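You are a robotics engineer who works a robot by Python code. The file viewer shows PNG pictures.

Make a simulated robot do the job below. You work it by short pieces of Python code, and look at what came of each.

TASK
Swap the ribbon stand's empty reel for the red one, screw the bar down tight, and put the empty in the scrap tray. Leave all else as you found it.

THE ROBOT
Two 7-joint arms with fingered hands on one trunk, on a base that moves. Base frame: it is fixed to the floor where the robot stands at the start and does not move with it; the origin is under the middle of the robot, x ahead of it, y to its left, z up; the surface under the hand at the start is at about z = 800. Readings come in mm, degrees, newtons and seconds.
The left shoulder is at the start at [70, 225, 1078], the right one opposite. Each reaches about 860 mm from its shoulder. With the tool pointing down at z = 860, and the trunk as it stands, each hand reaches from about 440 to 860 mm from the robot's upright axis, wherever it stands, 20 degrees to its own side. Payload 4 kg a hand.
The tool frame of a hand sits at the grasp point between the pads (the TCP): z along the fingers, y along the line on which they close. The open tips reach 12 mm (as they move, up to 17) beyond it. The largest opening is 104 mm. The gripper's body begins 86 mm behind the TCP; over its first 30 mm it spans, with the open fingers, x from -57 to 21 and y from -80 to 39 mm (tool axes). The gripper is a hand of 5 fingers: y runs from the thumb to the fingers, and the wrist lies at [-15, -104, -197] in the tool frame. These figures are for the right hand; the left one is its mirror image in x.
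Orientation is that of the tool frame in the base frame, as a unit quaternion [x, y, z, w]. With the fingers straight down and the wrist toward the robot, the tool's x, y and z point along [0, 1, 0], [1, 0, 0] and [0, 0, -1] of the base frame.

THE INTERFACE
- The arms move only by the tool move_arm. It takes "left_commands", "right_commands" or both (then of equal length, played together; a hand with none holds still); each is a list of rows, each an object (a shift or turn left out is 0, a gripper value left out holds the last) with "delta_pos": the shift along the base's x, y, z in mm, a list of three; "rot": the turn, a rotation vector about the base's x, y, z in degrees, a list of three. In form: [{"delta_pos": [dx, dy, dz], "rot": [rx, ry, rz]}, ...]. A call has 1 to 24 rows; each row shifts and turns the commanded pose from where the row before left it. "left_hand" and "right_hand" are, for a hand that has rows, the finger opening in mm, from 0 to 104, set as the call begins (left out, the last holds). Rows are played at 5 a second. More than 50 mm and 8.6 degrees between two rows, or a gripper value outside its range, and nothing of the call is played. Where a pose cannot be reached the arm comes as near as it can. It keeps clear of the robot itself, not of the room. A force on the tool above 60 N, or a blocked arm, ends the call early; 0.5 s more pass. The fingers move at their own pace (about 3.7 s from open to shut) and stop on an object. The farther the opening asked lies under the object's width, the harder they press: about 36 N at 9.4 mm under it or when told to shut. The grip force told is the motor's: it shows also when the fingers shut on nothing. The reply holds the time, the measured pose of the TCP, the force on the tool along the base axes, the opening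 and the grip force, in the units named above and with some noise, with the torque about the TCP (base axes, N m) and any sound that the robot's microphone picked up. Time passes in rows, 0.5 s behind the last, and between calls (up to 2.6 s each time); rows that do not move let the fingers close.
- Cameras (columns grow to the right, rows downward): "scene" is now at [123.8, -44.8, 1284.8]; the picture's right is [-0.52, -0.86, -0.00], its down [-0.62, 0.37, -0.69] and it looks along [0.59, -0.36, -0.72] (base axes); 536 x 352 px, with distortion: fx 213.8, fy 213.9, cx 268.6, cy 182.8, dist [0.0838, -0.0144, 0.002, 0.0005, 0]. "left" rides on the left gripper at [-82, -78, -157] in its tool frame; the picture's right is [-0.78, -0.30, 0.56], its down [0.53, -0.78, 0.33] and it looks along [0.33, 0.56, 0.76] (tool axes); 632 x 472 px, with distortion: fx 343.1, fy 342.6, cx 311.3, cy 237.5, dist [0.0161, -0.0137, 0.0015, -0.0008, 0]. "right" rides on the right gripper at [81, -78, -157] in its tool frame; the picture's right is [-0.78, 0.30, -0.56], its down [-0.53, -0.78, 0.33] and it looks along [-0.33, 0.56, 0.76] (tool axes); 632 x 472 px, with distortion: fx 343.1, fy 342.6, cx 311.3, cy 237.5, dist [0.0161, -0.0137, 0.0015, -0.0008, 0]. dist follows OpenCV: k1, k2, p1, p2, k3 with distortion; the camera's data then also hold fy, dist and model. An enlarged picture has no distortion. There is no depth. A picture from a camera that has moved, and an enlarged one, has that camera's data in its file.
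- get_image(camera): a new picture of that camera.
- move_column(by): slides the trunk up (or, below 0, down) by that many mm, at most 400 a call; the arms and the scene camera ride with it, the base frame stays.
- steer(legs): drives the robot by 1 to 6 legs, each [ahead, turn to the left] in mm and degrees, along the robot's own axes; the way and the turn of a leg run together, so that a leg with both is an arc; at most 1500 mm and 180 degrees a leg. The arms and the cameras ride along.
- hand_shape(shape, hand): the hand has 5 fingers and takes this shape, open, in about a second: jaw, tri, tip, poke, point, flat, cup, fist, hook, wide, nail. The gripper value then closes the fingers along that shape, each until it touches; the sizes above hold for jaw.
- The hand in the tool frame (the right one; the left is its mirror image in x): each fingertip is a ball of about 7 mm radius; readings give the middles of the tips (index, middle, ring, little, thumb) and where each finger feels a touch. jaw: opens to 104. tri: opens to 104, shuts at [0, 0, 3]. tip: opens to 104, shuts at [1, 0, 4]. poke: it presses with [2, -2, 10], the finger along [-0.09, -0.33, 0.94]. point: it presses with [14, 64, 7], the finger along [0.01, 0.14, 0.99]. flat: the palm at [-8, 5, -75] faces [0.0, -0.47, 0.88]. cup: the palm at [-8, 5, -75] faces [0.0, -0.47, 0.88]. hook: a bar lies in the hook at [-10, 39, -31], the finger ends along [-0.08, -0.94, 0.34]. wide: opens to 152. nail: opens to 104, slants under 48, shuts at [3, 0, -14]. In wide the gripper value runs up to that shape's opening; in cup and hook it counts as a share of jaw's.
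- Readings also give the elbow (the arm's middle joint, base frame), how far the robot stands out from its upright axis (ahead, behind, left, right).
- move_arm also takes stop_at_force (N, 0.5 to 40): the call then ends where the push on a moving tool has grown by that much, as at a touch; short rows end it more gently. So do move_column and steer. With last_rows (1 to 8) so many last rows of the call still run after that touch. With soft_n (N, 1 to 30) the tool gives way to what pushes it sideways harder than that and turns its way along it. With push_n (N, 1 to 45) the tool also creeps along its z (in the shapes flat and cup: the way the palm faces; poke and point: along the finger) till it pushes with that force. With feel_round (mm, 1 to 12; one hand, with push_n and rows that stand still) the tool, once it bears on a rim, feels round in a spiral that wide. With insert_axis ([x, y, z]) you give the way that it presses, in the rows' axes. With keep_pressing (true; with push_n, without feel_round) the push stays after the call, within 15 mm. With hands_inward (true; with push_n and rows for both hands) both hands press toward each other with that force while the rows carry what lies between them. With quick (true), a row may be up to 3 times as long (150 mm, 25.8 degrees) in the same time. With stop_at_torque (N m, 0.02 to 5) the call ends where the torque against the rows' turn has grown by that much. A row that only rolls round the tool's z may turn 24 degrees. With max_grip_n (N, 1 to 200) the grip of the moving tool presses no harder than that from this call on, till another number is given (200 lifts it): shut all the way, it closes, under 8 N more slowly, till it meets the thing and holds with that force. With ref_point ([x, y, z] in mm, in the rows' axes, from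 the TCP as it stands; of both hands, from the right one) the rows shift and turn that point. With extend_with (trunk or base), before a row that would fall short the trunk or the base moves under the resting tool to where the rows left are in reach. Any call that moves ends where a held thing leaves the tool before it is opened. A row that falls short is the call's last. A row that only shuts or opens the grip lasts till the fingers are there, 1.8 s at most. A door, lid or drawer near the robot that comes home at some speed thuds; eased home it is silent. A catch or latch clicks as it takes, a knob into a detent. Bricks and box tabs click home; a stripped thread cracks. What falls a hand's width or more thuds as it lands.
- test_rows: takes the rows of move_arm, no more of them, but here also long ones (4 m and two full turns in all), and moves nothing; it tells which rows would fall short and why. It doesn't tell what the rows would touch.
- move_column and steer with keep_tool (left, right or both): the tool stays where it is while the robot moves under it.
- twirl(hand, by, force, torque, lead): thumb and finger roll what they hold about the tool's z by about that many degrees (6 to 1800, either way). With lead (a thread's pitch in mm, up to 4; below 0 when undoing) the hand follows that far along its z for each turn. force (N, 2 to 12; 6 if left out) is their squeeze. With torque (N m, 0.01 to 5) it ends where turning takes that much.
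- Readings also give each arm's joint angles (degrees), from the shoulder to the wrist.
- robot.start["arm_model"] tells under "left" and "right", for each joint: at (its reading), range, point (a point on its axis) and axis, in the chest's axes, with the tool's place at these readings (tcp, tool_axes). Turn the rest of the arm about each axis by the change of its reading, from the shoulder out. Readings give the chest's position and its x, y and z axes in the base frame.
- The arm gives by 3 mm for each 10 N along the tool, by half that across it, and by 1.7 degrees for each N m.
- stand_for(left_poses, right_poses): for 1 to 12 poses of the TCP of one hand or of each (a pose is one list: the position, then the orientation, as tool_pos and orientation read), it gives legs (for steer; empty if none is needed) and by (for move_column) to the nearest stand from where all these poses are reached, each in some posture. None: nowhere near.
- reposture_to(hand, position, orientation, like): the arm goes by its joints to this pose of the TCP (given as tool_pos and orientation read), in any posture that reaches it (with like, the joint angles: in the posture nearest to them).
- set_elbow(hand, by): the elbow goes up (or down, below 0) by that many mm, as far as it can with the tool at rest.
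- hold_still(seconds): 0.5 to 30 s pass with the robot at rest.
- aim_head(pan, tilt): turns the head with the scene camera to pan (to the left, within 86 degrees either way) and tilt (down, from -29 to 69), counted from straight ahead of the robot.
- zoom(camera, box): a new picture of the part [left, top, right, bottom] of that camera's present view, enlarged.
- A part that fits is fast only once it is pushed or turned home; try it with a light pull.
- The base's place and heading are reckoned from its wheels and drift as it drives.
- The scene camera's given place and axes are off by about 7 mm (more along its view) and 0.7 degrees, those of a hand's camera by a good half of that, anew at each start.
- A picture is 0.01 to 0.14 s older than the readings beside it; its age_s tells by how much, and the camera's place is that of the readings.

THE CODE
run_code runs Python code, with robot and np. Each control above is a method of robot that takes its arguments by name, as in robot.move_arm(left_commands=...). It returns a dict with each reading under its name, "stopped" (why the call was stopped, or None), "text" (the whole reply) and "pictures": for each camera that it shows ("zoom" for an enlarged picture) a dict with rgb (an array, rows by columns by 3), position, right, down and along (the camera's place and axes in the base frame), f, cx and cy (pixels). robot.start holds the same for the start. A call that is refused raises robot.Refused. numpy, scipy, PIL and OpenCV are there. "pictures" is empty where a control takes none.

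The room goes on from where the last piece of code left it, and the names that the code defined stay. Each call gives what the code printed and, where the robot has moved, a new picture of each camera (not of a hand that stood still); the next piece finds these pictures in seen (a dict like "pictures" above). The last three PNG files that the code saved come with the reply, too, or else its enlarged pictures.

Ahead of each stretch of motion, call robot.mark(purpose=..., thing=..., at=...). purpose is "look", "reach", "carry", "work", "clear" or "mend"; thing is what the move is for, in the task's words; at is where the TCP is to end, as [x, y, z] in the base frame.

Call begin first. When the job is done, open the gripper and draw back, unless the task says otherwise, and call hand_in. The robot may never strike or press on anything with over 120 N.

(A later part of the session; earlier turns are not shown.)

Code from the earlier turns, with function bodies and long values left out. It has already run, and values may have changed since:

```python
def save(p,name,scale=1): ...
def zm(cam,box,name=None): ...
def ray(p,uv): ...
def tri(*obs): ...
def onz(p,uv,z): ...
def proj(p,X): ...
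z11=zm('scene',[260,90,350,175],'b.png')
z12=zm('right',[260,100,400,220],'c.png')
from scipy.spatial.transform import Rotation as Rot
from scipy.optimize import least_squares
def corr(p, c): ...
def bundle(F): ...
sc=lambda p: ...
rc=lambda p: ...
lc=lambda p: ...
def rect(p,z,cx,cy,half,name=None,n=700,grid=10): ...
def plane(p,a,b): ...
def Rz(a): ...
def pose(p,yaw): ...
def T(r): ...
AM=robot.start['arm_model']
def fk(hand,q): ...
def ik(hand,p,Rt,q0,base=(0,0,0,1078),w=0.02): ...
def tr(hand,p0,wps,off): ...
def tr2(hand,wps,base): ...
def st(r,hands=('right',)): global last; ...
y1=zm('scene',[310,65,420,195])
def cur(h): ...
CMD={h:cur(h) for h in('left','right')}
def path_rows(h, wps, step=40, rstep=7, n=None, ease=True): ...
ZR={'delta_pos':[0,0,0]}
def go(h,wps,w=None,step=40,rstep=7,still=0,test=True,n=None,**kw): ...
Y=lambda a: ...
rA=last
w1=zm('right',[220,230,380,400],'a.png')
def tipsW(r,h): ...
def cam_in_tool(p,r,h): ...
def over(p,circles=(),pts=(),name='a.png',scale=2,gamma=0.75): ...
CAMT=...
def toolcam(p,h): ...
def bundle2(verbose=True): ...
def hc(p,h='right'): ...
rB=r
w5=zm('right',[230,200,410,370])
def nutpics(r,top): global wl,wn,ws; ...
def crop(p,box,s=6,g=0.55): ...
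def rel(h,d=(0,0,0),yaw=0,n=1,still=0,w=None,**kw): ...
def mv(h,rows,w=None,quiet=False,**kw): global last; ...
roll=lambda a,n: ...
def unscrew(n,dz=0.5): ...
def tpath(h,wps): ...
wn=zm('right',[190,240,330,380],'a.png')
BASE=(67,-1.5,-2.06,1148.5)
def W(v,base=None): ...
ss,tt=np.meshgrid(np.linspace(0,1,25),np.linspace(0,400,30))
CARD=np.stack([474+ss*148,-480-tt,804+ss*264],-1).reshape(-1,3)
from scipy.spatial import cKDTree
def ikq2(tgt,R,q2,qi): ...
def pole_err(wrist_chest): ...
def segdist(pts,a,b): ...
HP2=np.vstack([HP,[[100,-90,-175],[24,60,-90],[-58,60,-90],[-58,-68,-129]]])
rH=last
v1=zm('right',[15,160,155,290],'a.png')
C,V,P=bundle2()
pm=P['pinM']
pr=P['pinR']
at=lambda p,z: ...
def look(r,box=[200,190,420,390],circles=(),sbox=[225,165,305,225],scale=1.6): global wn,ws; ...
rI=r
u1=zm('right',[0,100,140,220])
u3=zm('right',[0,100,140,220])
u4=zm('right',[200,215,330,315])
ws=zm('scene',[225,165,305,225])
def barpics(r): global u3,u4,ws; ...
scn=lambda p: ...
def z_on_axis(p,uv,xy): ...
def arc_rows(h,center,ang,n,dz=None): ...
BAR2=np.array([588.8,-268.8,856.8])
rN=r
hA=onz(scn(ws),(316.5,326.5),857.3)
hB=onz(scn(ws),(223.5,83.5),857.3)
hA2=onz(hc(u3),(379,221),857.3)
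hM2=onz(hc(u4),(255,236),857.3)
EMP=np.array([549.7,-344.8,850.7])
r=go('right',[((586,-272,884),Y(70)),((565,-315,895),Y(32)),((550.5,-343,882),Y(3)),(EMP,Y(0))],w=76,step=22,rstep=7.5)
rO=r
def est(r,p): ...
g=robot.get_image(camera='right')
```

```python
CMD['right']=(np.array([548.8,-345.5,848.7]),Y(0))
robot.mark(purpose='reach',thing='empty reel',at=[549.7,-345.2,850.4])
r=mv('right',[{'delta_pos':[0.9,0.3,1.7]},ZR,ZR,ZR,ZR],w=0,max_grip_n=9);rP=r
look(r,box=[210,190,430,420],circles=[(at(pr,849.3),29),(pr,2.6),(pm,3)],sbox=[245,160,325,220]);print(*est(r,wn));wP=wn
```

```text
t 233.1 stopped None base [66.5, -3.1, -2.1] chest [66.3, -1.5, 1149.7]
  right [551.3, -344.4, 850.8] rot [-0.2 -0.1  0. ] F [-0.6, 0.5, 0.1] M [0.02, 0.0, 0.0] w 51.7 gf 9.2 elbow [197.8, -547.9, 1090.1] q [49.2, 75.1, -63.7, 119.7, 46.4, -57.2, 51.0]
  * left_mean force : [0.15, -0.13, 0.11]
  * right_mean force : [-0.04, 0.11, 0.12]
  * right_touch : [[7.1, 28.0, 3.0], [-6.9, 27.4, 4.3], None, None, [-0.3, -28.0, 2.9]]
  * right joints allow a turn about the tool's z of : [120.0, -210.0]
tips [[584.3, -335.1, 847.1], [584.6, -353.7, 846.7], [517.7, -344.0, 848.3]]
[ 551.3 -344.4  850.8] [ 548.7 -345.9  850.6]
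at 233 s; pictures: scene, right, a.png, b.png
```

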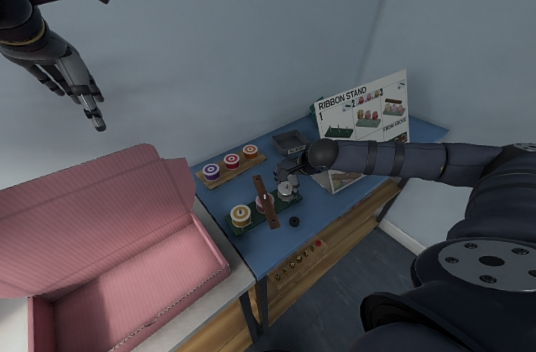

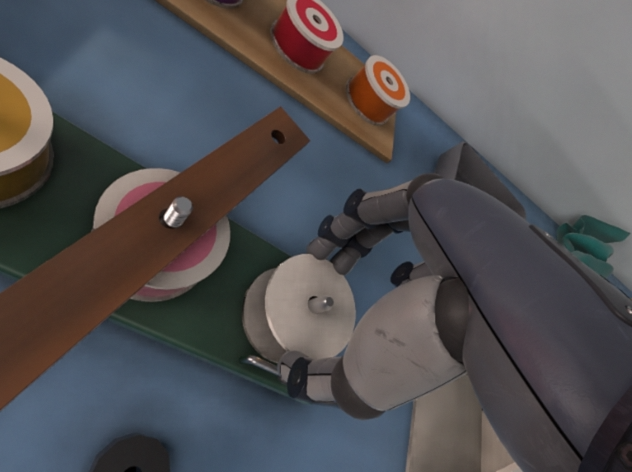

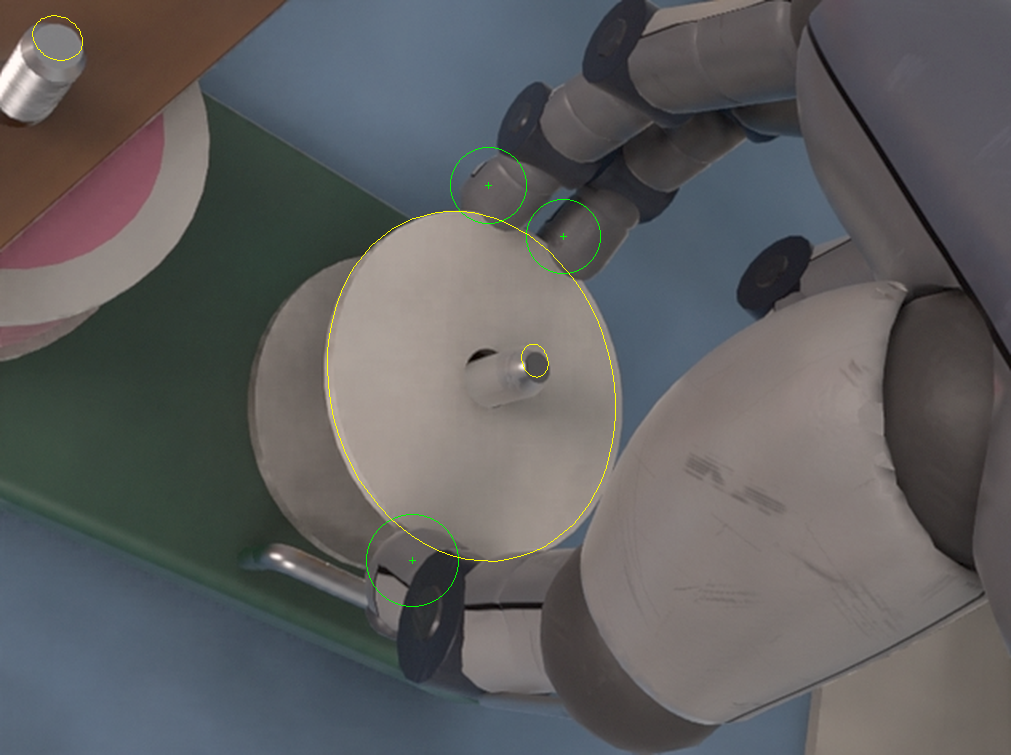

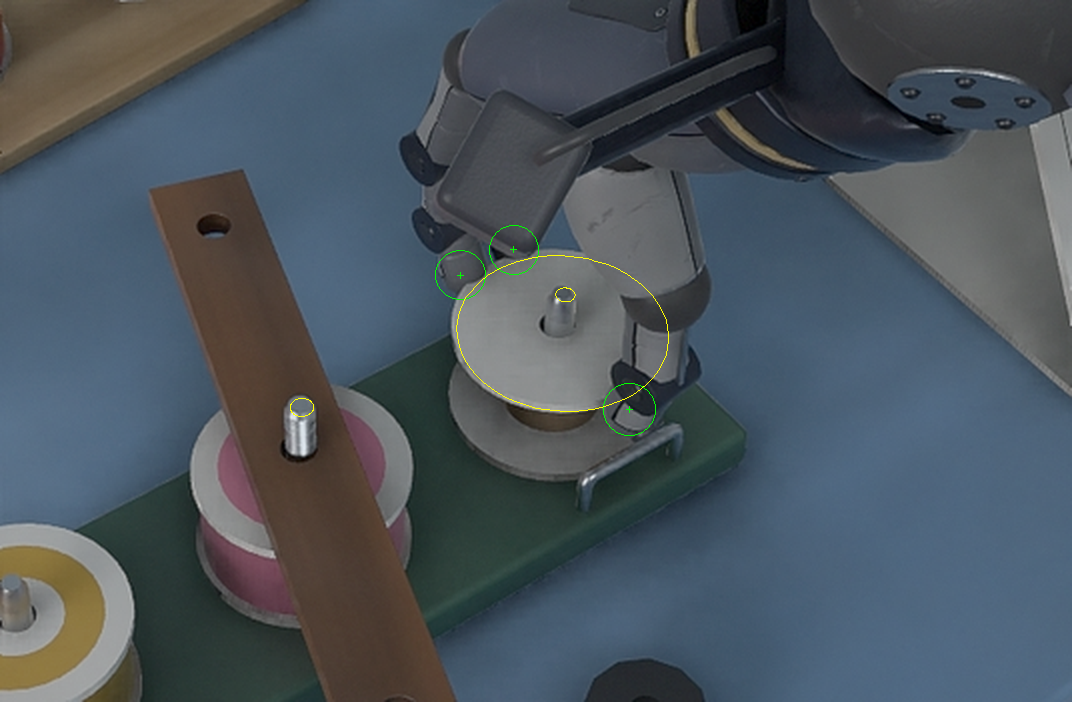

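```python
robot.mark(purpose='carry',thing='empty reel',at=[549.2,-345.2,912])
r=mv('right',[{'delta_pos':[-0.5,0,3]}]+[{'delta_pos':[0,0,4.9]}]*12,stop_at_force=4);rQ=r
look(r,box=[210,190,430,420],circles=[(at(pr,817.3),29),(pr,2.6),(pm,3),(at(pr,911),29)],sbox=[245,150,325,220]);print(*est(r,wn))
wT=zm('right',[400,90,600,260],'c.png')
```

```text
t 236.0 stopped None base [66.5, -3.1, -2.1] chest [66.4, -1.5, 1149.7]
  right [550.3, -345.1, 913.3] rot [-0.3  0.   0. ] F [0.2, 0.1, -0.6] M [0.0, 0.04, 0.04] w 50.4 gf 9.1 elbow [200.2, -548.9, 1105.7] q [55.1, 76.7, -58.8, 122.2, 55.7, -64.6, 46.8]
  * right_touch : [[8.5, 26.9, 3.6], [-7.5, 27.6, 4.0], None, None, [-1.0, -28.4, 3.6]]
  * right joints allow a turn about the tool's z of : [120.0, -210.0]
tips [[582.8, -336.1, 909.0], [583.6, -354.4, 909.2], [516.6, -345.4, 909.9]]
[ 550.3 -345.1  913.3] [ 549.8 -346.2  913.7]
at 236 s; pictures: scene, right, a.png, b.png, c.png
```

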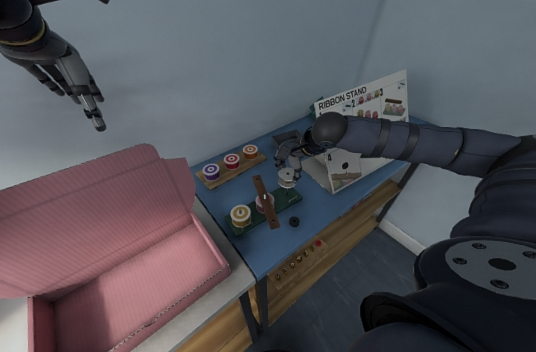

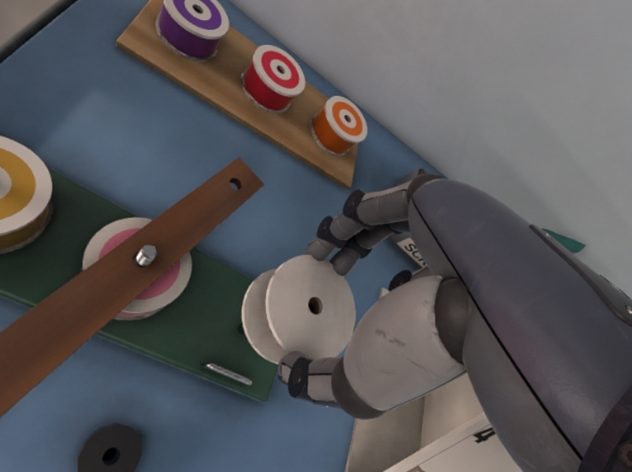

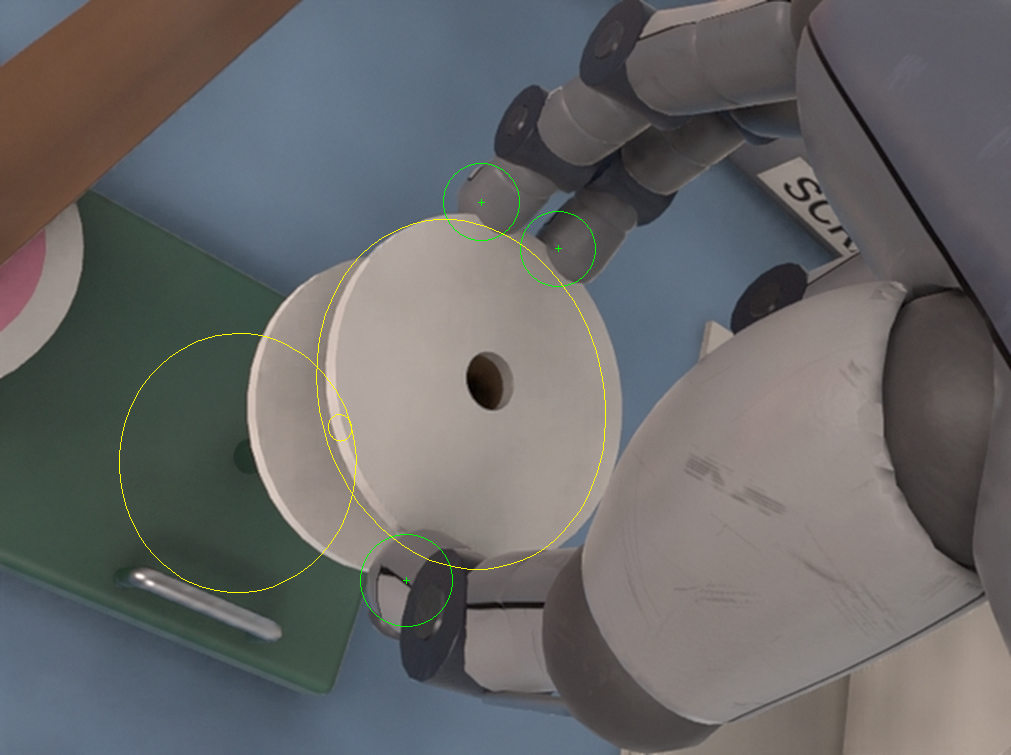

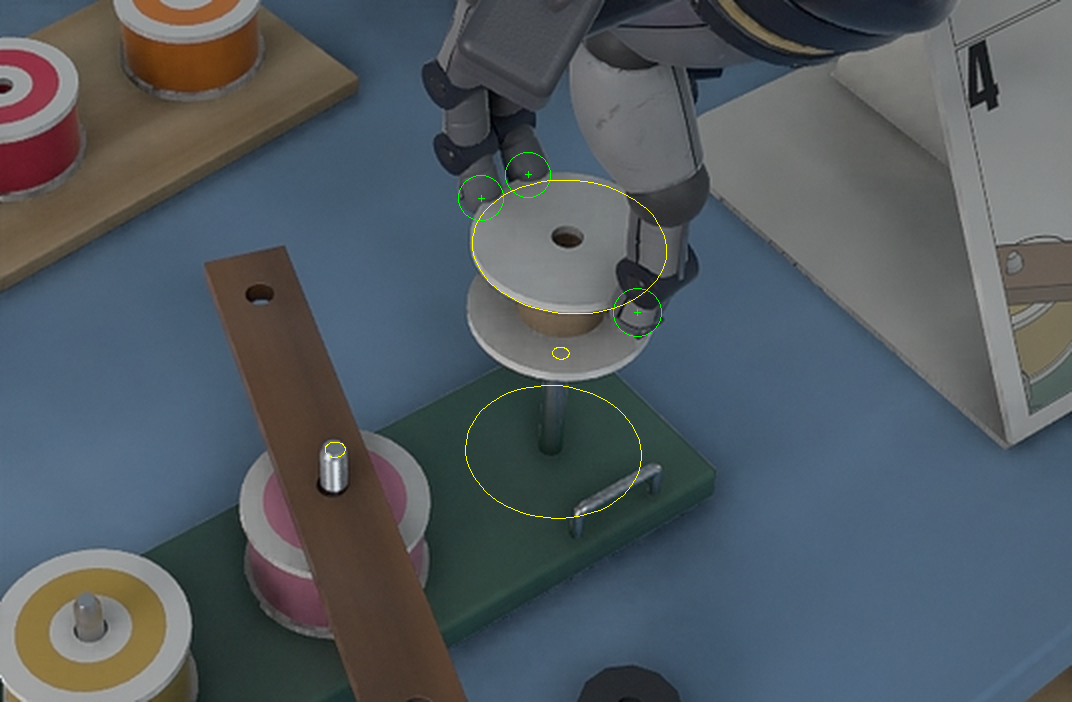

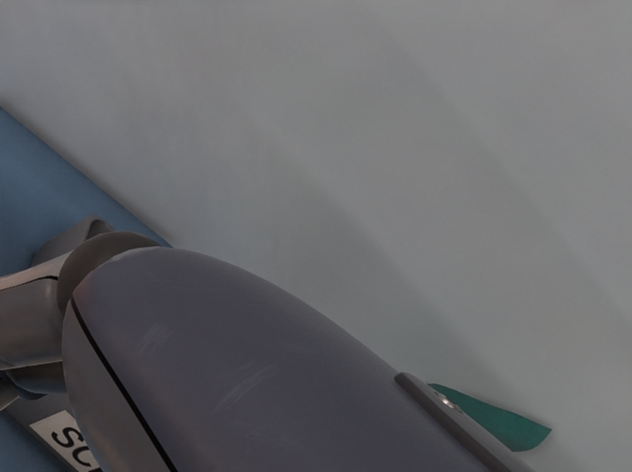

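```python
print('tray LB top',*tri((scn(z11),(127,99)),(hc(z12),(240,74))),'LF',*tri((scn(z11),(168,149)),(hc(z12),(143,200))))
tc=np.array([onz(scn(z11),uv,833) for uv in [(127,99),(168,149),(286,119),(238,73)]]);print(tc,tc.mean(0))
tc2=np.array([onz(scn(y1),np.array(uv)/2,833) for uv in [(37,377),(99,455),(249,405),(178,339)]]);print(tc2,tc2.mean(0))
def ikq3(tgt,R,q3,qi):
    Rb=Rz(BASE[2]).as_matrix();o=np.array([BASE[0],BASE[1],BASE[3]]);pl_=Rb.T@(np.array(tgt)-o);Rl=Rb.T@R.as_matrix()
    lo,hi=np.array(AM['right']['range']).T
    def res(q):
        a,b,_=fk('right',q);return np.concatenate([a-pl_,200*Rot.from_matrix(b@Rl.T).as_rotvec(),[0.3*(q[2]-q3)]])
    s=least_squares(res,np.array(qi,float),bounds=(lo,hi));return s.x,np.linalg.norm(s.fun[:6])
BACK=np.stack([666+ss*(622-666),-480-tt,804+ss*264],-1).reshape(-1,3)
KT2=cKDTree(np.vstack([CARD,BACK]))
def clear(q):
    a,b,pts=fk('right',q);fa=np.linspace(W(pts[3]),W(pts[5]),30)
    return round(KT2.query(fa)[0].min()),round(KT2.query(W(a+HP2@b.T))[0].min()),W(pts[3]),W(pts[5]),W(a+HP2[5]@b.T)
WP=[((630,-335,915),Y(-22)),((735,-375,912),Y(-58)),((778,-460,900),Y(-75)),((785,-528,885),Y(-78)),((785,-528,840),Y(-78))]
for w_,R in WP:
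    for q3 in(-55,-90):
        q,e=ikq3(w_,R,q3,[60,50,q3,70,40,-70,50]);print(w_,q,round(e,1),*clear(q))
tpath('right',WP)
```

```text
tray LB top [ 839.1 -473.4  834.1] [0.5 0.5] LF [ 744.1 -461.8  829.4] [0.7 0.7]
[[ 841.8 -474.7  833. ]
 [ 740.3 -458.7  833. ]
 [ 725.9 -587.4  833. ]
 [ 827.6 -603.2  833. ]] [ 783.9 -531.   833. ]
[[ 844.4 -478.1  833. ]
 [ 736.1 -460.8  833. ]
 [ 724.1 -591.5  833. ]
 [ 826.8 -603.6  833. ]] [ 782.8 -533.5  833. ]
(630, -335, 915) [ 57.7  56.6 -55.  108.   42.6 -84.8  62.6] 0.0 192 75 [ 290.  -501.2 1054. ] [ 527.5 -309.7 1112.2] [ 588.  -230.7 1072. ]
(630, -335, 915) [ 84.8  61.1 -90.  108.   50.9 -73.5  73.3] 0.0 195 75 [ 294.6 -514.2 1132.7] [ 527.5 -309.7 1112.2] [ 588.  -230.7 1072. ]
(735, -375, 912) [ 66.9  34.4 -55.   71.2  27.6 -96.7  77.4] 0.0 154 82 [ 385.6 -411.1 1048.7] [ 666.9 -294.3 1109.2] [ 762.4 -265.9 1069. ]
(735, -375, 912) [ 85.8  39.3 -90.   71.2  50.7 -86.   90.5] 0.0 155 82 [ 389.  -431.5 1129.2] [ 666.9 -294.3 1109.2] [ 762.4 -265.9 1069. ]
(778, -460, 900) [ 75.9  23.8 -55.   33.3  22.5 -85.8  77.2] 0.0 122 95 [ 426.2 -357.8 1084.6] [ 736.5 -363.  1097.2] [ 836.1 -363.7 1057. ]
(778, -460, 900) [ 85.2  26.5 -90.   33.3  52.5 -80.1  84.7] 0.0 121 95 [ 427.  -368.7 1123.2] [ 736.5 -363.  1097.2] [ 836.1 -363.7 1057. ]
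(785, -528, 885) [ 81.6  18.7 -55.    7.2  22.2 -69.   70.8] 9.5 89 69 [ 441.3 -330.3 1113.8] [ 735.  -425.8 1080.9] [ 835.7 -430.7 1043.7]
(785, -528, 885) [ 83.7  19.3 -90.    7.2  55.9 -67.6  72.6] 9.6 89 69 [ 441.3 -330.3 1113.8] [ 735.  -425.8 1080.9] [ 835.7 -430.7 1043.7]
(785, -528, 840) [ 77.4  18.6 -55.    7.2  22.1 -64.8  73.5] 14.0 85 57 [ 438.1 -329.7 1090.7] [ 728.7 -424.6 1036.1] [ 829.9 -429.  1000.3]
(785, -528, 840) [ 79.5  19.2 -90.    7.2  55.6 -63.4  75.4] 14.0 85 57 [ 438.1 -329.7 1090.7] [ 728.7 -424.6 1036.1] [ 829.9 -429.  1000.3]
right hand would fall short: row 4, 5 (row 4: the arm is stretched; short by 28.0 mm and 1.0 degrees; no clear posture reaches the last pose from here; it does with the base 100.0 mm ahead and 0.0 to the left; it does with the tool turned by [6.0, -29.0, 0.0] degrees about the base axes; with extend_with the robot looks for a place from which the rows are in reach)
right fingertips at the last pose, as now bent (base frame): [[801.0, -557.0, 837.0], [783.0, -562.0, 837.0], [760.0, -528.0, 907.0], [748.0, -529.0, 912.0], [778.0, -494.0, 838.0]]
at 236 s; pictures: scene
```

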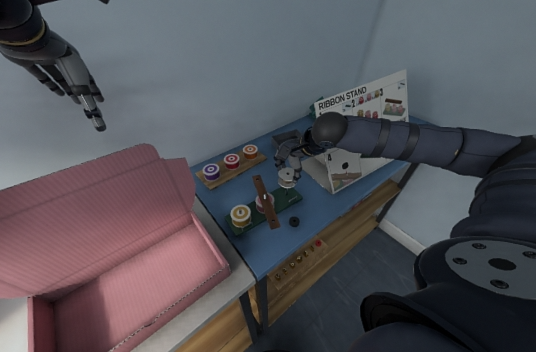

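```python
for yaw,tg in [(-65,(777,-516)),(-60,(779,-516)),(-68,(775,-513))]:
    WP=[((630,-335,915),Y(-22)),((735,-375,912),Y(-55)),((772,-455,898),Y(yaw)),((*tg,880),Y(yaw)),((*tg,834),Y(yaw))]
    for w_,R in WP[2:]:
        for q3 in(-90,):
            q,e=ikq3(w_,R,q3,[60,50,q3,70,40,-70,50]);print(w_,q,round(e,1),*clear(q))
    tpath('right',WP)
```

```text
(772, -455, 898) [ 84.8  33.6 -90.   46.4  52.2 -77.5  81.6] 0.0 108 86 [ 407.3 -404.8 1122.9] [ 714.3 -366.6 1095.2] [ 812.4 -350.1 1055. ]
(777, -516, 880) [ 83.2  31.5 -90.   31.1  55.  -68.3  71.5] 0.0 66 59 [ 412.7 -394.3 1114. ] [ 719.3 -427.6 1077.2] [ 817.4 -411.1 1037. ]
(777, -516, 834) [ 78.9  27.9 -90.   24.1  55.3 -62.8  71.1] 0.0 67 52 [ 418.8 -376.2 1090.7] [ 719.3 -427.6 1031.2] [ 817.4 -411.1  991. ]
every row is in reach
right fingertips at the last pose, as now bent (base frame): [[799.0, -541.0, 831.0], [783.0, -549.0, 831.0], [753.0, -521.0, 901.0], [742.0, -525.0, 906.0], [763.0, -485.0, 832.0]]
(772, -455, 898) [ 84.8  35.7 -90.   49.5  52.5 -75.   78.3] 0.0 102 78 [ 400.5 -415.1 1123.2] [ 706.8 -372.  1095.2] [ 803.1 -347.  1055. ]
(779, -516, 880) [ 83.1  33.5 -90.   33.9  55.8 -65.9  67.8] 0.0 59 58 [ 406.8 -404.1 1114.4] [ 713.8 -433.  1077.2] [ 810.1 -408.  1037. ]
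(779, -516, 834) [ 78.8  30.4 -90.   27.8  55.9 -60.6  67.9] 0.0 60 51 [ 412.3 -388.5 1091.3] [ 713.8 -433.  1031.2] [ 810.1 -408.   991. ]
every row is in reach
right fingertips at the last pose, as now bent (base frame): [[803.0, -539.0, 831.0], [788.0, -549.0, 831.0], [756.0, -523.0, 901.0], [745.0, -529.0, 906.0], [762.0, -486.0, 832.0]]
(772, -455, 898) [ 84.9  32.2 -90.   44.3  52.1 -78.8  83.4] 0.0 111 90 [ 411.5 -397.9 1122.8] [ 719.  -363.7 1095.2] [ 817.9 -352.3 1055. ]
(775, -513, 880) [ 83.2  30.6 -90.   30.4  54.3 -70.2  74.3] 0.0 71 60 [ 415.2 -389.8 1113.9] [ 722.  -421.7 1077.2] [ 820.9 -410.3 1037. ]
(775, -513, 834) [ 78.9  26.9 -90.   23.2  54.6 -64.6  73.9] 0.0 74 53 [ 421.3 -371.  1090.4] [ 722.  -421.7 1031.2] [ 820.9 -410.3  991. ]
every row is in reach
right fingertips at the last pose, as now bent (base frame): [[796.0, -539.0, 831.0], [779.0, -546.0, 831.0], [751.0, -517.0, 901.0], [739.0, -521.0, 906.0], [763.0, -481.0, 832.0]]
at 236 s; pictures: scene
```

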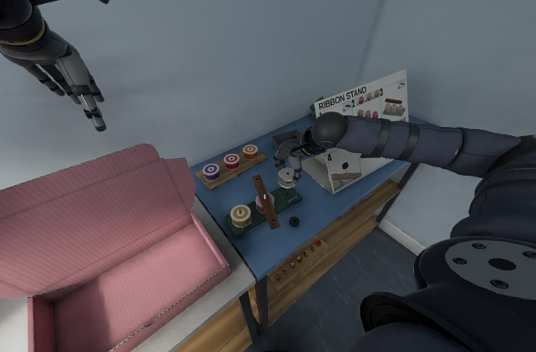

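```python
robot.mark(purpose='carry',thing='empty reel',at=[776,-515,838])
r=go('right',[((630,-335,915),Y(-22)),((730,-372,912),Y(-54)),((768,-440,902),Y(-66)),((774,-475,894),Y(-66))],step=35);rR=r
print(clear(np.array(r['right_joint angles'])))
look(r,box=[170,130,430,400],circles=[((776,-515,805),29),((776,-515,833),29)],sbox=[250,95,340,175])
```

```text
t 239.6 stopped None base [66.5, -3.1, -2.1] chest [67.1, -2.1, 1150.4]
  right [775.5, -475.3, 895.4] rot [ -0.3   0.  -65.9] F [-0.6, 0.3, -0.2] M [0.03, 0.0, 0.0] w 50.1 gf 9.1 elbow [409.0, -393.2, 1081.7] q [74.3, 30.3, -59.5, 41.3, 29.1, -81.7, 71.6]
  * right_touch : [[7.2, 27.8, 4.4], [-7.8, 27.5, 4.3], None, None, [-0.7, -28.0, 3.3]]
  * right joints allow a turn about the tool's z of : [10.0, -90.0]
(96, 76, array([ 408.5, -390.4, 1079. ]), array([ 718.7, -384.7, 1091.8]), array([ 817. , -369.9, 1051.2]))
tips [[797.0, -501.3, 891.3], [780.6, -509.5, 891.3], [761.8, -445.0, 891.1]]
at 240 s; pictures: scene, right, a.png, b.png
```

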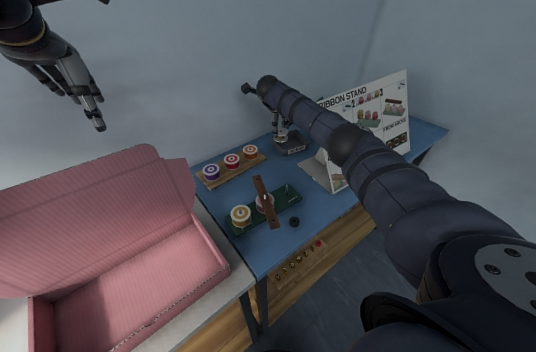

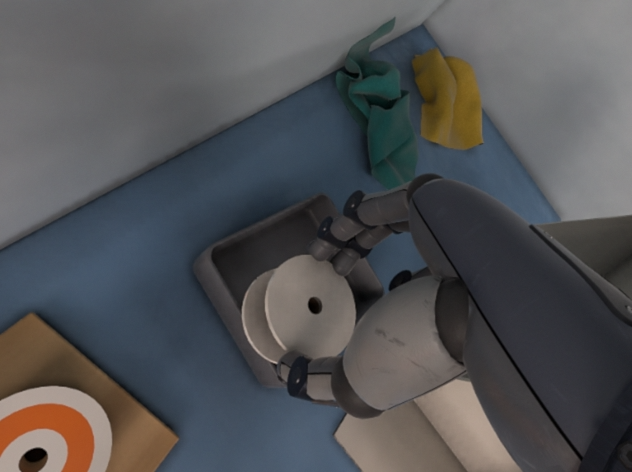

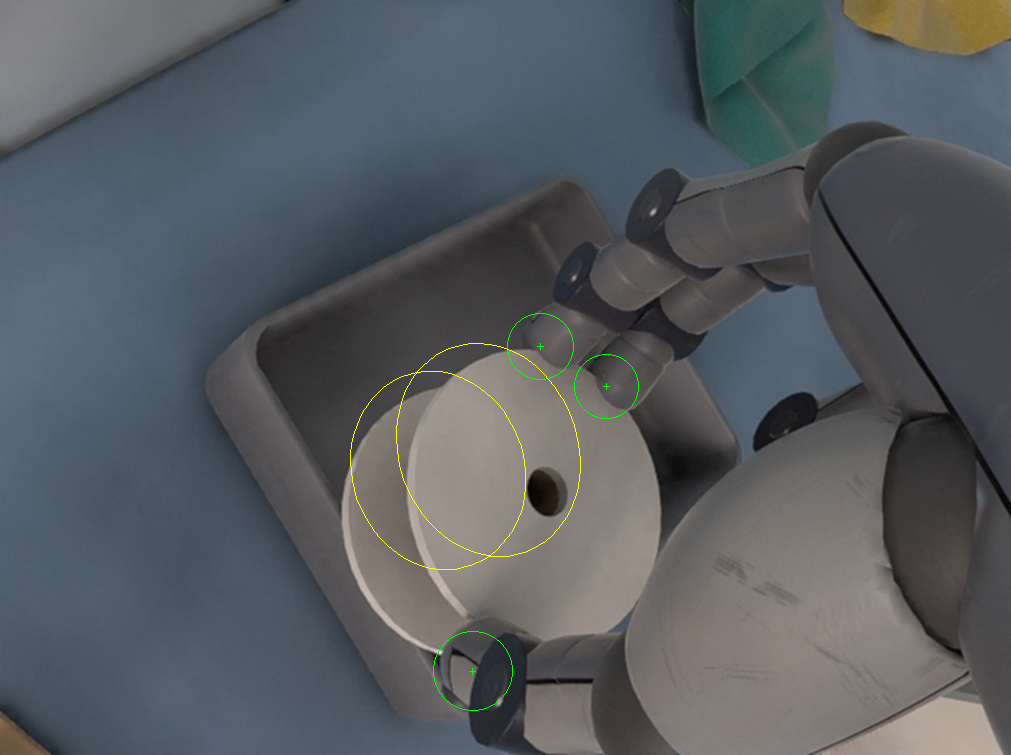

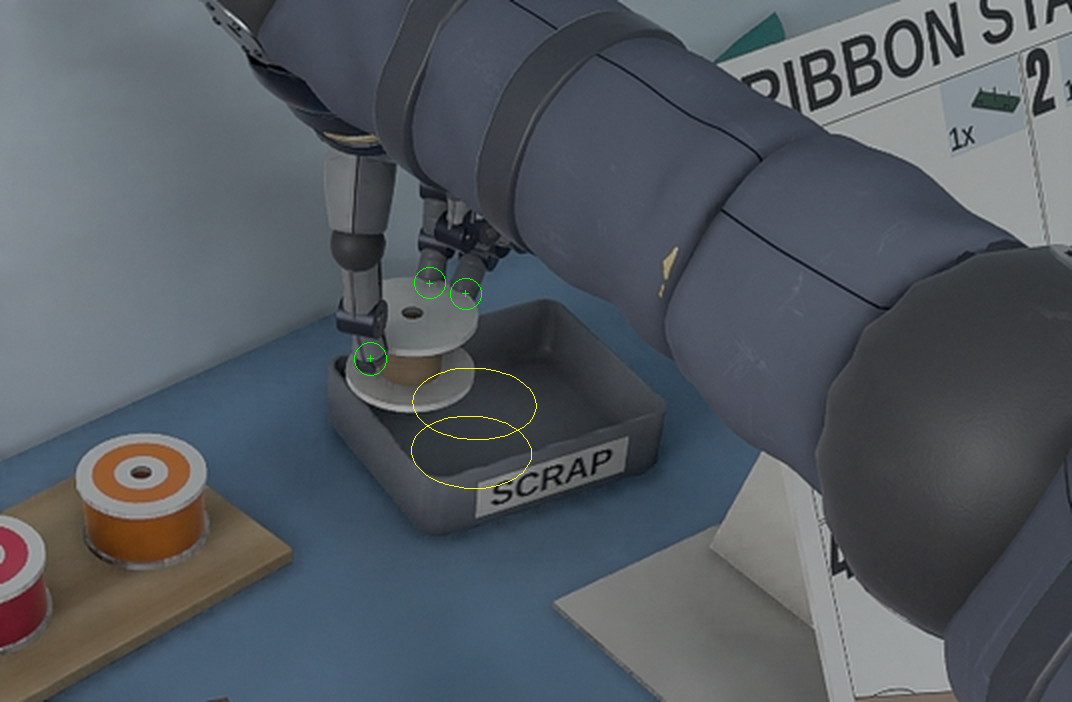

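```python
r=go('right',[((776,-505,886),Y(-66)),((776,-514,872),Y(-66)),((776,-514,846),Y(-66))],step=15)
print(clear(np.array(r['right_joint angles'])))
if not r['stopped'] and np.linalg.norm(r['right_ft_force'])<3:
    r=mv('right',[{'delta_pos':[0,0,-2]}]*8,stop_at_force=1.8)
rS=r
look(r,box=[170,130,430,400],circles=[((776,-515,805),29)],sbox=[250,95,340,175])
```

```text
t 241.4 stopped None base [66.5, -3.1, -2.1] chest [67.2, -1.9, 1150.4]
  right [774.8, -513.9, 847.1] rot [ -0.3   0.  -65.9] F [-0.3, -0.6, -0.2] M [-0.03, 0.01, 0.01] w 50.1 gf 9.4 elbow [413.3, -372.8, 1070.3] q [72.9, 27.4, -58.5, 27.3, 28.4, -70.1, 67.3]
  * right_touch : [[7.2, 27.7, 3.3], [-8.2, 27.7, 3.7], None, None, [-2.0, -27.5, 3.3]]
  * right joints allow a turn about the tool's z of : [0.0, -70.0]
(71, 54, array([ 414.2, -375.7, 1070.2]), array([ 719.9, -423.5, 1043.6]), array([ 818.2, -408.7, 1003.1]))
t 243.2 stopped stopped in row 7 (right hand): the force on the tool changed by as much as was asked; the commanded pose now lies on the row's line, as far along as the tool got base [66.5, -3.1, -2.1] chest [67.0, -1.6, 1150.4]
  right [776.4, -514.4, 837.5] rot [ -0.4  -0.1 -65.9] F [0.8, -0.2, 0.3] M [-0.03, -0.04, -0.01] w 50.2 gf 9.1 elbow [415.4, -367.8, 1067.0] q [72.6, 26.4, -58.3, 25.0, 28.1, -68.4, 67.2]
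  * right_touch : [[7.0, 27.9, 4.1], [-8.3, 28.1, 3.8], None, None, [-1.9, -27.5, 3.4]]
  * right joints allow a turn about the tool's z of : [0.0, -70.0]
  * stopped in row 7 (right hand) : the force on the tool changed by as much as was asked; the commanded pose now lies on the row's line, as far along as the tool got
tips [[797.9, -540.4, 833.4], [781.5, -548.6, 833.5], [763.1, -483.3, 835.1]]
at 243 s; pictures: scene, right, a.png, b.png
```

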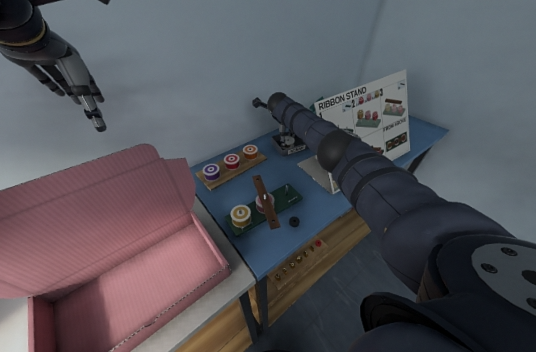

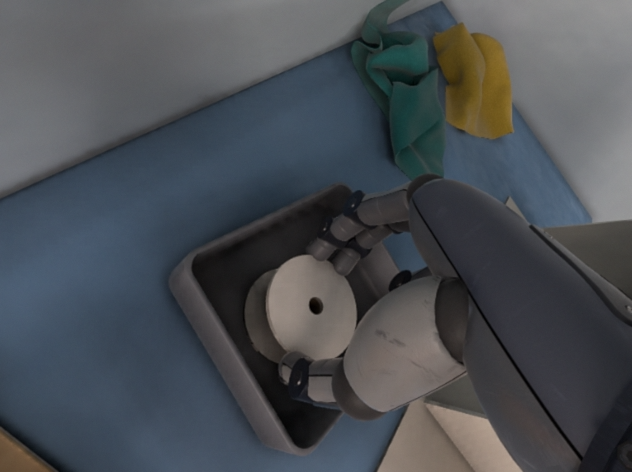

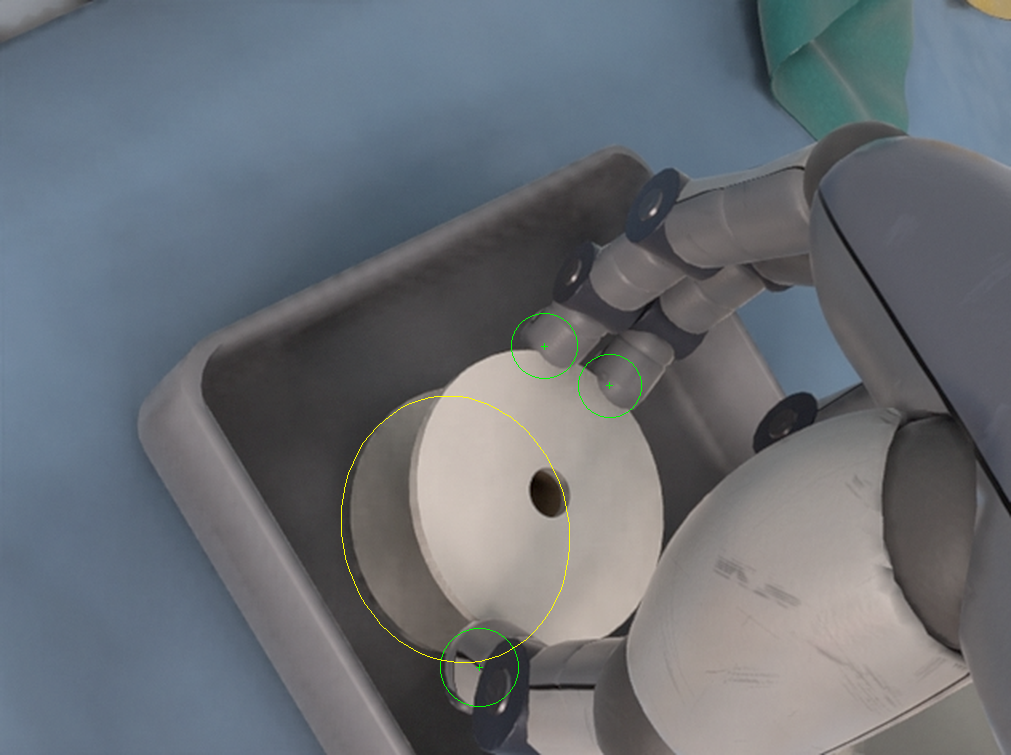

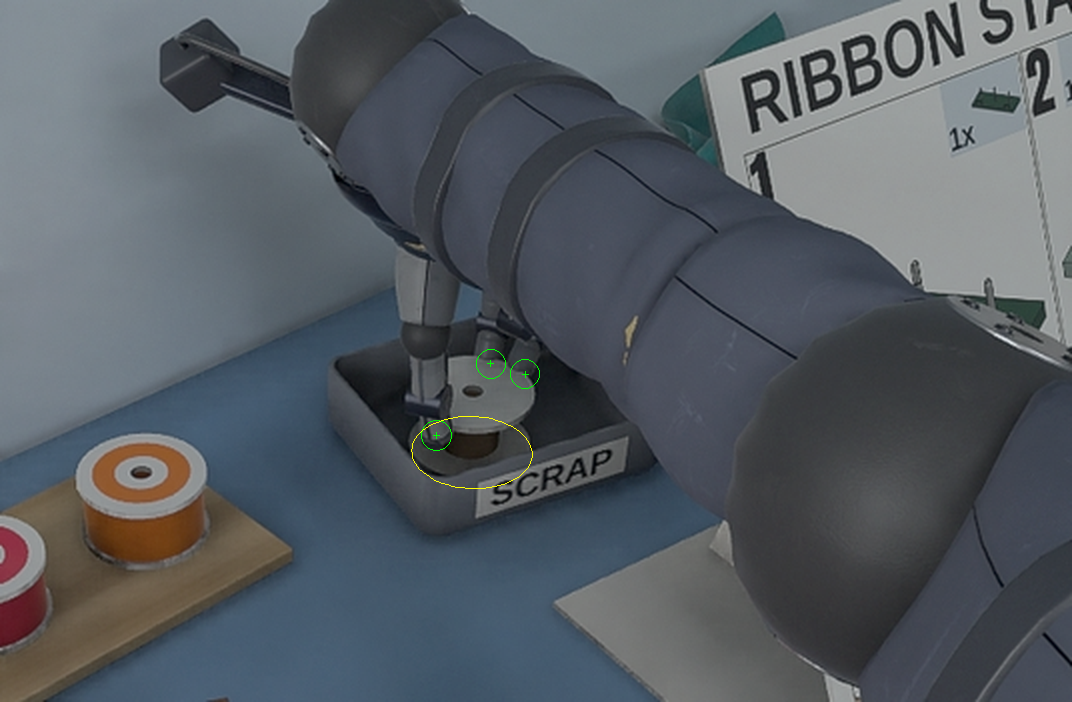

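```python
CMD['right']=(np.array([776,-514.1,837.6]),Rot.from_rotvec([0,0,0],degrees=True)*Y(-66))
robot.mark(purpose='clear',thing='empty reel',at=[776,-510,872])
r=mv('right',[ZR,{'delta_pos':[0,0,10]},{'delta_pos':[0,4,24]}],w=68,quiet=True)
RED=np.array([790.7,-264.3,839.])
robot.mark(purpose='reach',thing='red reel',at=list(RED))
r=go('right',[((775,-440,890),Y(-55)),((785,-330,895),Y(-22)),((790.7,-268,888),Y(-2)),((790.7,-264.3,872),Y(0))],w=76,step=35);rT=r
look(r,box=[210,190,430,420],circles=[(P['red'],29),(P['red'],5),(P['red']-[0,0,32],29)],sbox=[190,110,320,190]);wTT=wn;print(*est(r,wn))
```

```text
245.1 None [777.6, -510.6, 872.3] [ -0.4  -0.1 -66. ] F [-0.6, 0.1, -0.9] M [-0.02, -0.02, 0.01] w 68.0 gf 0.0 {}
t 248.2 stopped None base [66.5, -3.1, -2.2] chest [67.2, -2.0, 1150.4]
  right [789.9, -264.6, 874.8] rot [-0.2 -0.2 -0.2] F [0.0, 0.5, 0.3] M [0.01, 0.0, -0.05] w 75.8 gf 0.2 elbow [393.9, -390.4, 1040.6] q [66.7, 30.4, -59.4, 64.0, 47.4, -63.2, 27.6]
  * right joints allow a turn about the tool's z of : [80.0, -60.0]
tips [[835.4, -255.4, 871.4], [834.4, -273.3, 871.0], [744.0, -265.2, 871.1]]
[ 789.9 -264.6  874.8] [ 788.9 -265.6  874. ]
at 248 s; pictures: scene, right, a.png, b.png
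```

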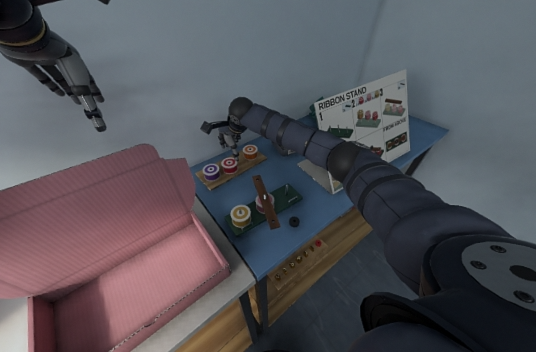

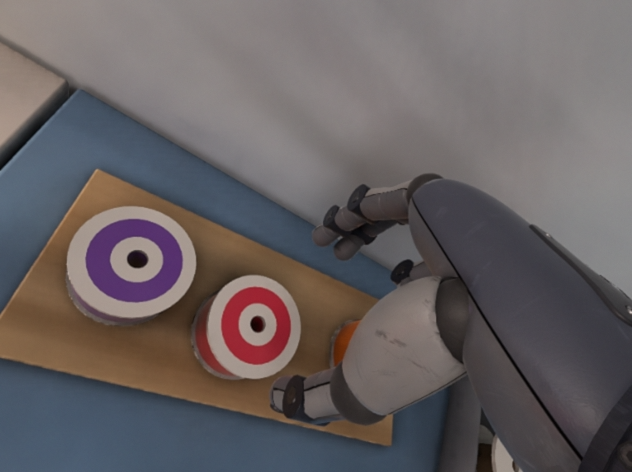

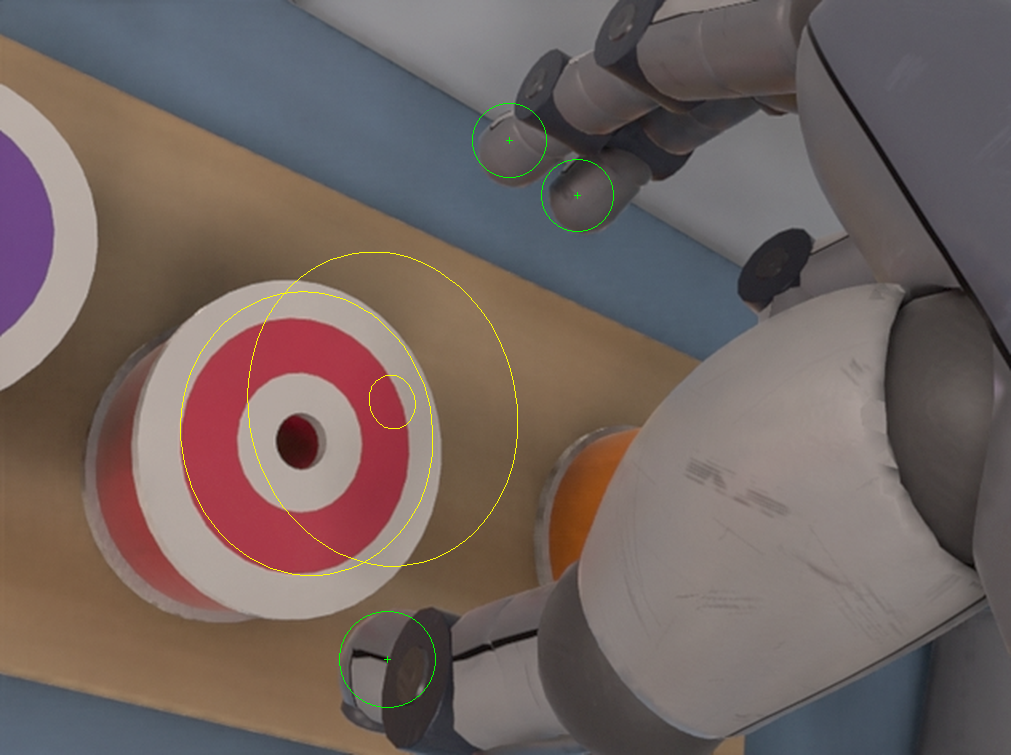

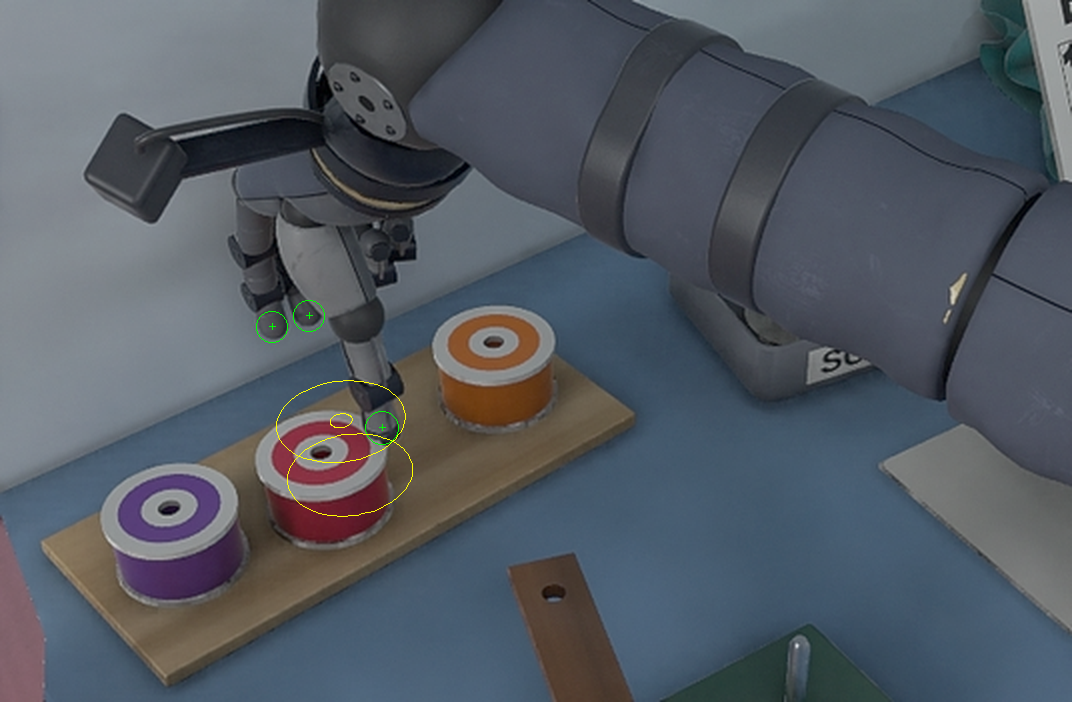

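```python
print(r['text'][-400:])
X,e=tri((hc(wn),(301/1.6-.2,441/1.6-.2)),(scn(ws),(321.5/2,451/2)));print('red now',X,e,onz(hc(wn),(301/1.6-.2,441/1.6-.2),843.3),onz(scn(ws),(321.5/2,451/2),843.3))
wp=zm('right',[60,190,210,330],'c.png')
print('purple',onz(hc(seen['right']),(137.5,259),843.3),onz(scn(ws),(169.5/2,507/2),843.3),P['purple'])
print('orange',onz(scn(ws),(493.5/2,341.5/2),843.3),P['orange'])
print('board',onz(hc(seen['right']),(98,169),810.5),P['boardLB'],onz(scn(ws),(634/2,413/2),810.5),P['boardRF'])
Rn=onz(hc(wn),(301/1.6-.2,441/1.6-.2),843.3)
over(hc(wn),circles=[(Rn,29.3),(Rn,5),(Rn-[0,0,32],29.3)],name='a.png',scale=1.6)
```

```text
4, -63.2, 27.6]
right_elbow: [393.9, -390.4, 1040.6]
right joints allow a turn about the tool's z of: [80.0, -60.0]
trunk travel left (down, up): [-645.0, 295.0]
robot x, y, heading: [66.5, -3.1, -2.2]
stands out: [805.0, 270.0, 309.0, 456.0]
chest position: [67.2, -2.0, 1150.4]
chest axes: [[0.9994, -0.0358, -0.0003], [0.0358, 0.9994, 0.0003], [0.0002, -0.0003, 1.0]]
head pan, tilt: [-31.2, 46.1]
red now [ 775.5 -248.7  844.1] [1.2 1.2] [ 775.9 -250.3  843.3] [ 775.9 -247.7  843.3]
purple [ 776.  -177.   843.3] [ 778.2 -176.8  843.3] [ 777.9 -177.1  843.2]
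orange [ 803.7 -350.9  843.3] [ 802.4 -351.5  844. ]
board [ 824.6 -128.7  810.5] [ 826.  -128.2  810.6] [ 756.1 -399.3  810.5] [ 756.2 -400.   809.4]
at 248 s; pictures: c.png, a.png
```

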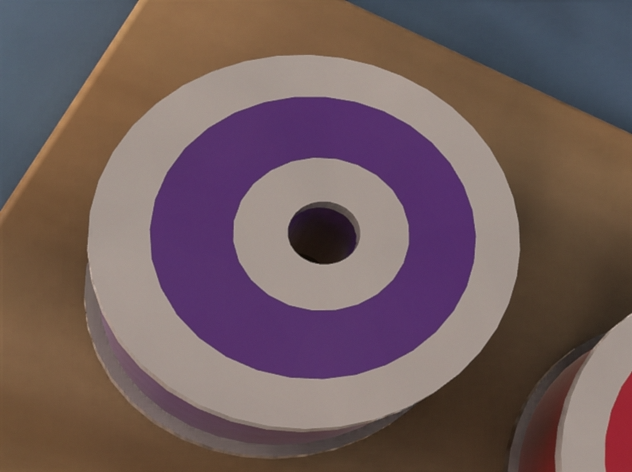

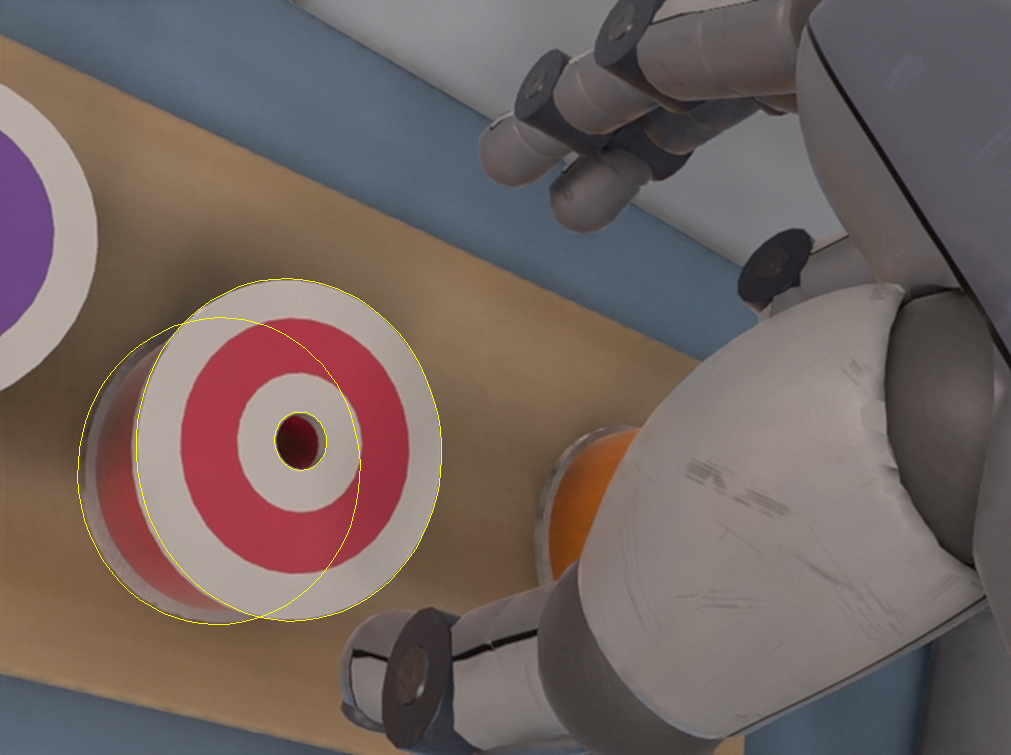

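```python
CMD['right']=(np.array([789.4,-264.9,874.2]),Y(0))
RED=np.array([776.6,-249.6,839.2])
robot.mark(purpose='reach',thing='red reel',at=list(RED))
r=go('right',[((777.5,-250.7,860),Y(0)),(RED,Y(0))],step=14);rU=r
look(r,box=[210,190,430,420],circles=[(Rn,29.3),(Rn,5),(Rn-[0,0,31],29.3)],sbox=[195,125,275,185]);wU=wn;print(*est(r,wn))
```

```text
t 249.6 stopped None base [66.5, -3.1, -2.1] chest [67.2, -1.7, 1150.4]
  right [777.2, -247.6, 836.4] rot [-0.3 -0.2 -0.2] F [-0.3, -0.3, 0.6] M [0.0, -0.02, -0.02] w 75.8 gf 0.1 elbow [390.4, -390.5, 1022.9] q [62.6, 30.2, -60.2, 66.9, 43.7, -61.3, 31.9]
  * right joints allow a turn about the tool's z of : [80.0, -60.0]
tips [[822.7, -238.5, 833.0], [821.7, -256.4, 832.6], [731.3, -248.1, 832.7]]
[ 777.2 -247.6  836.4] [ 776.5 -248.8  837.5]
at 250 s; pictures: scene, right, a.png, b.png
```

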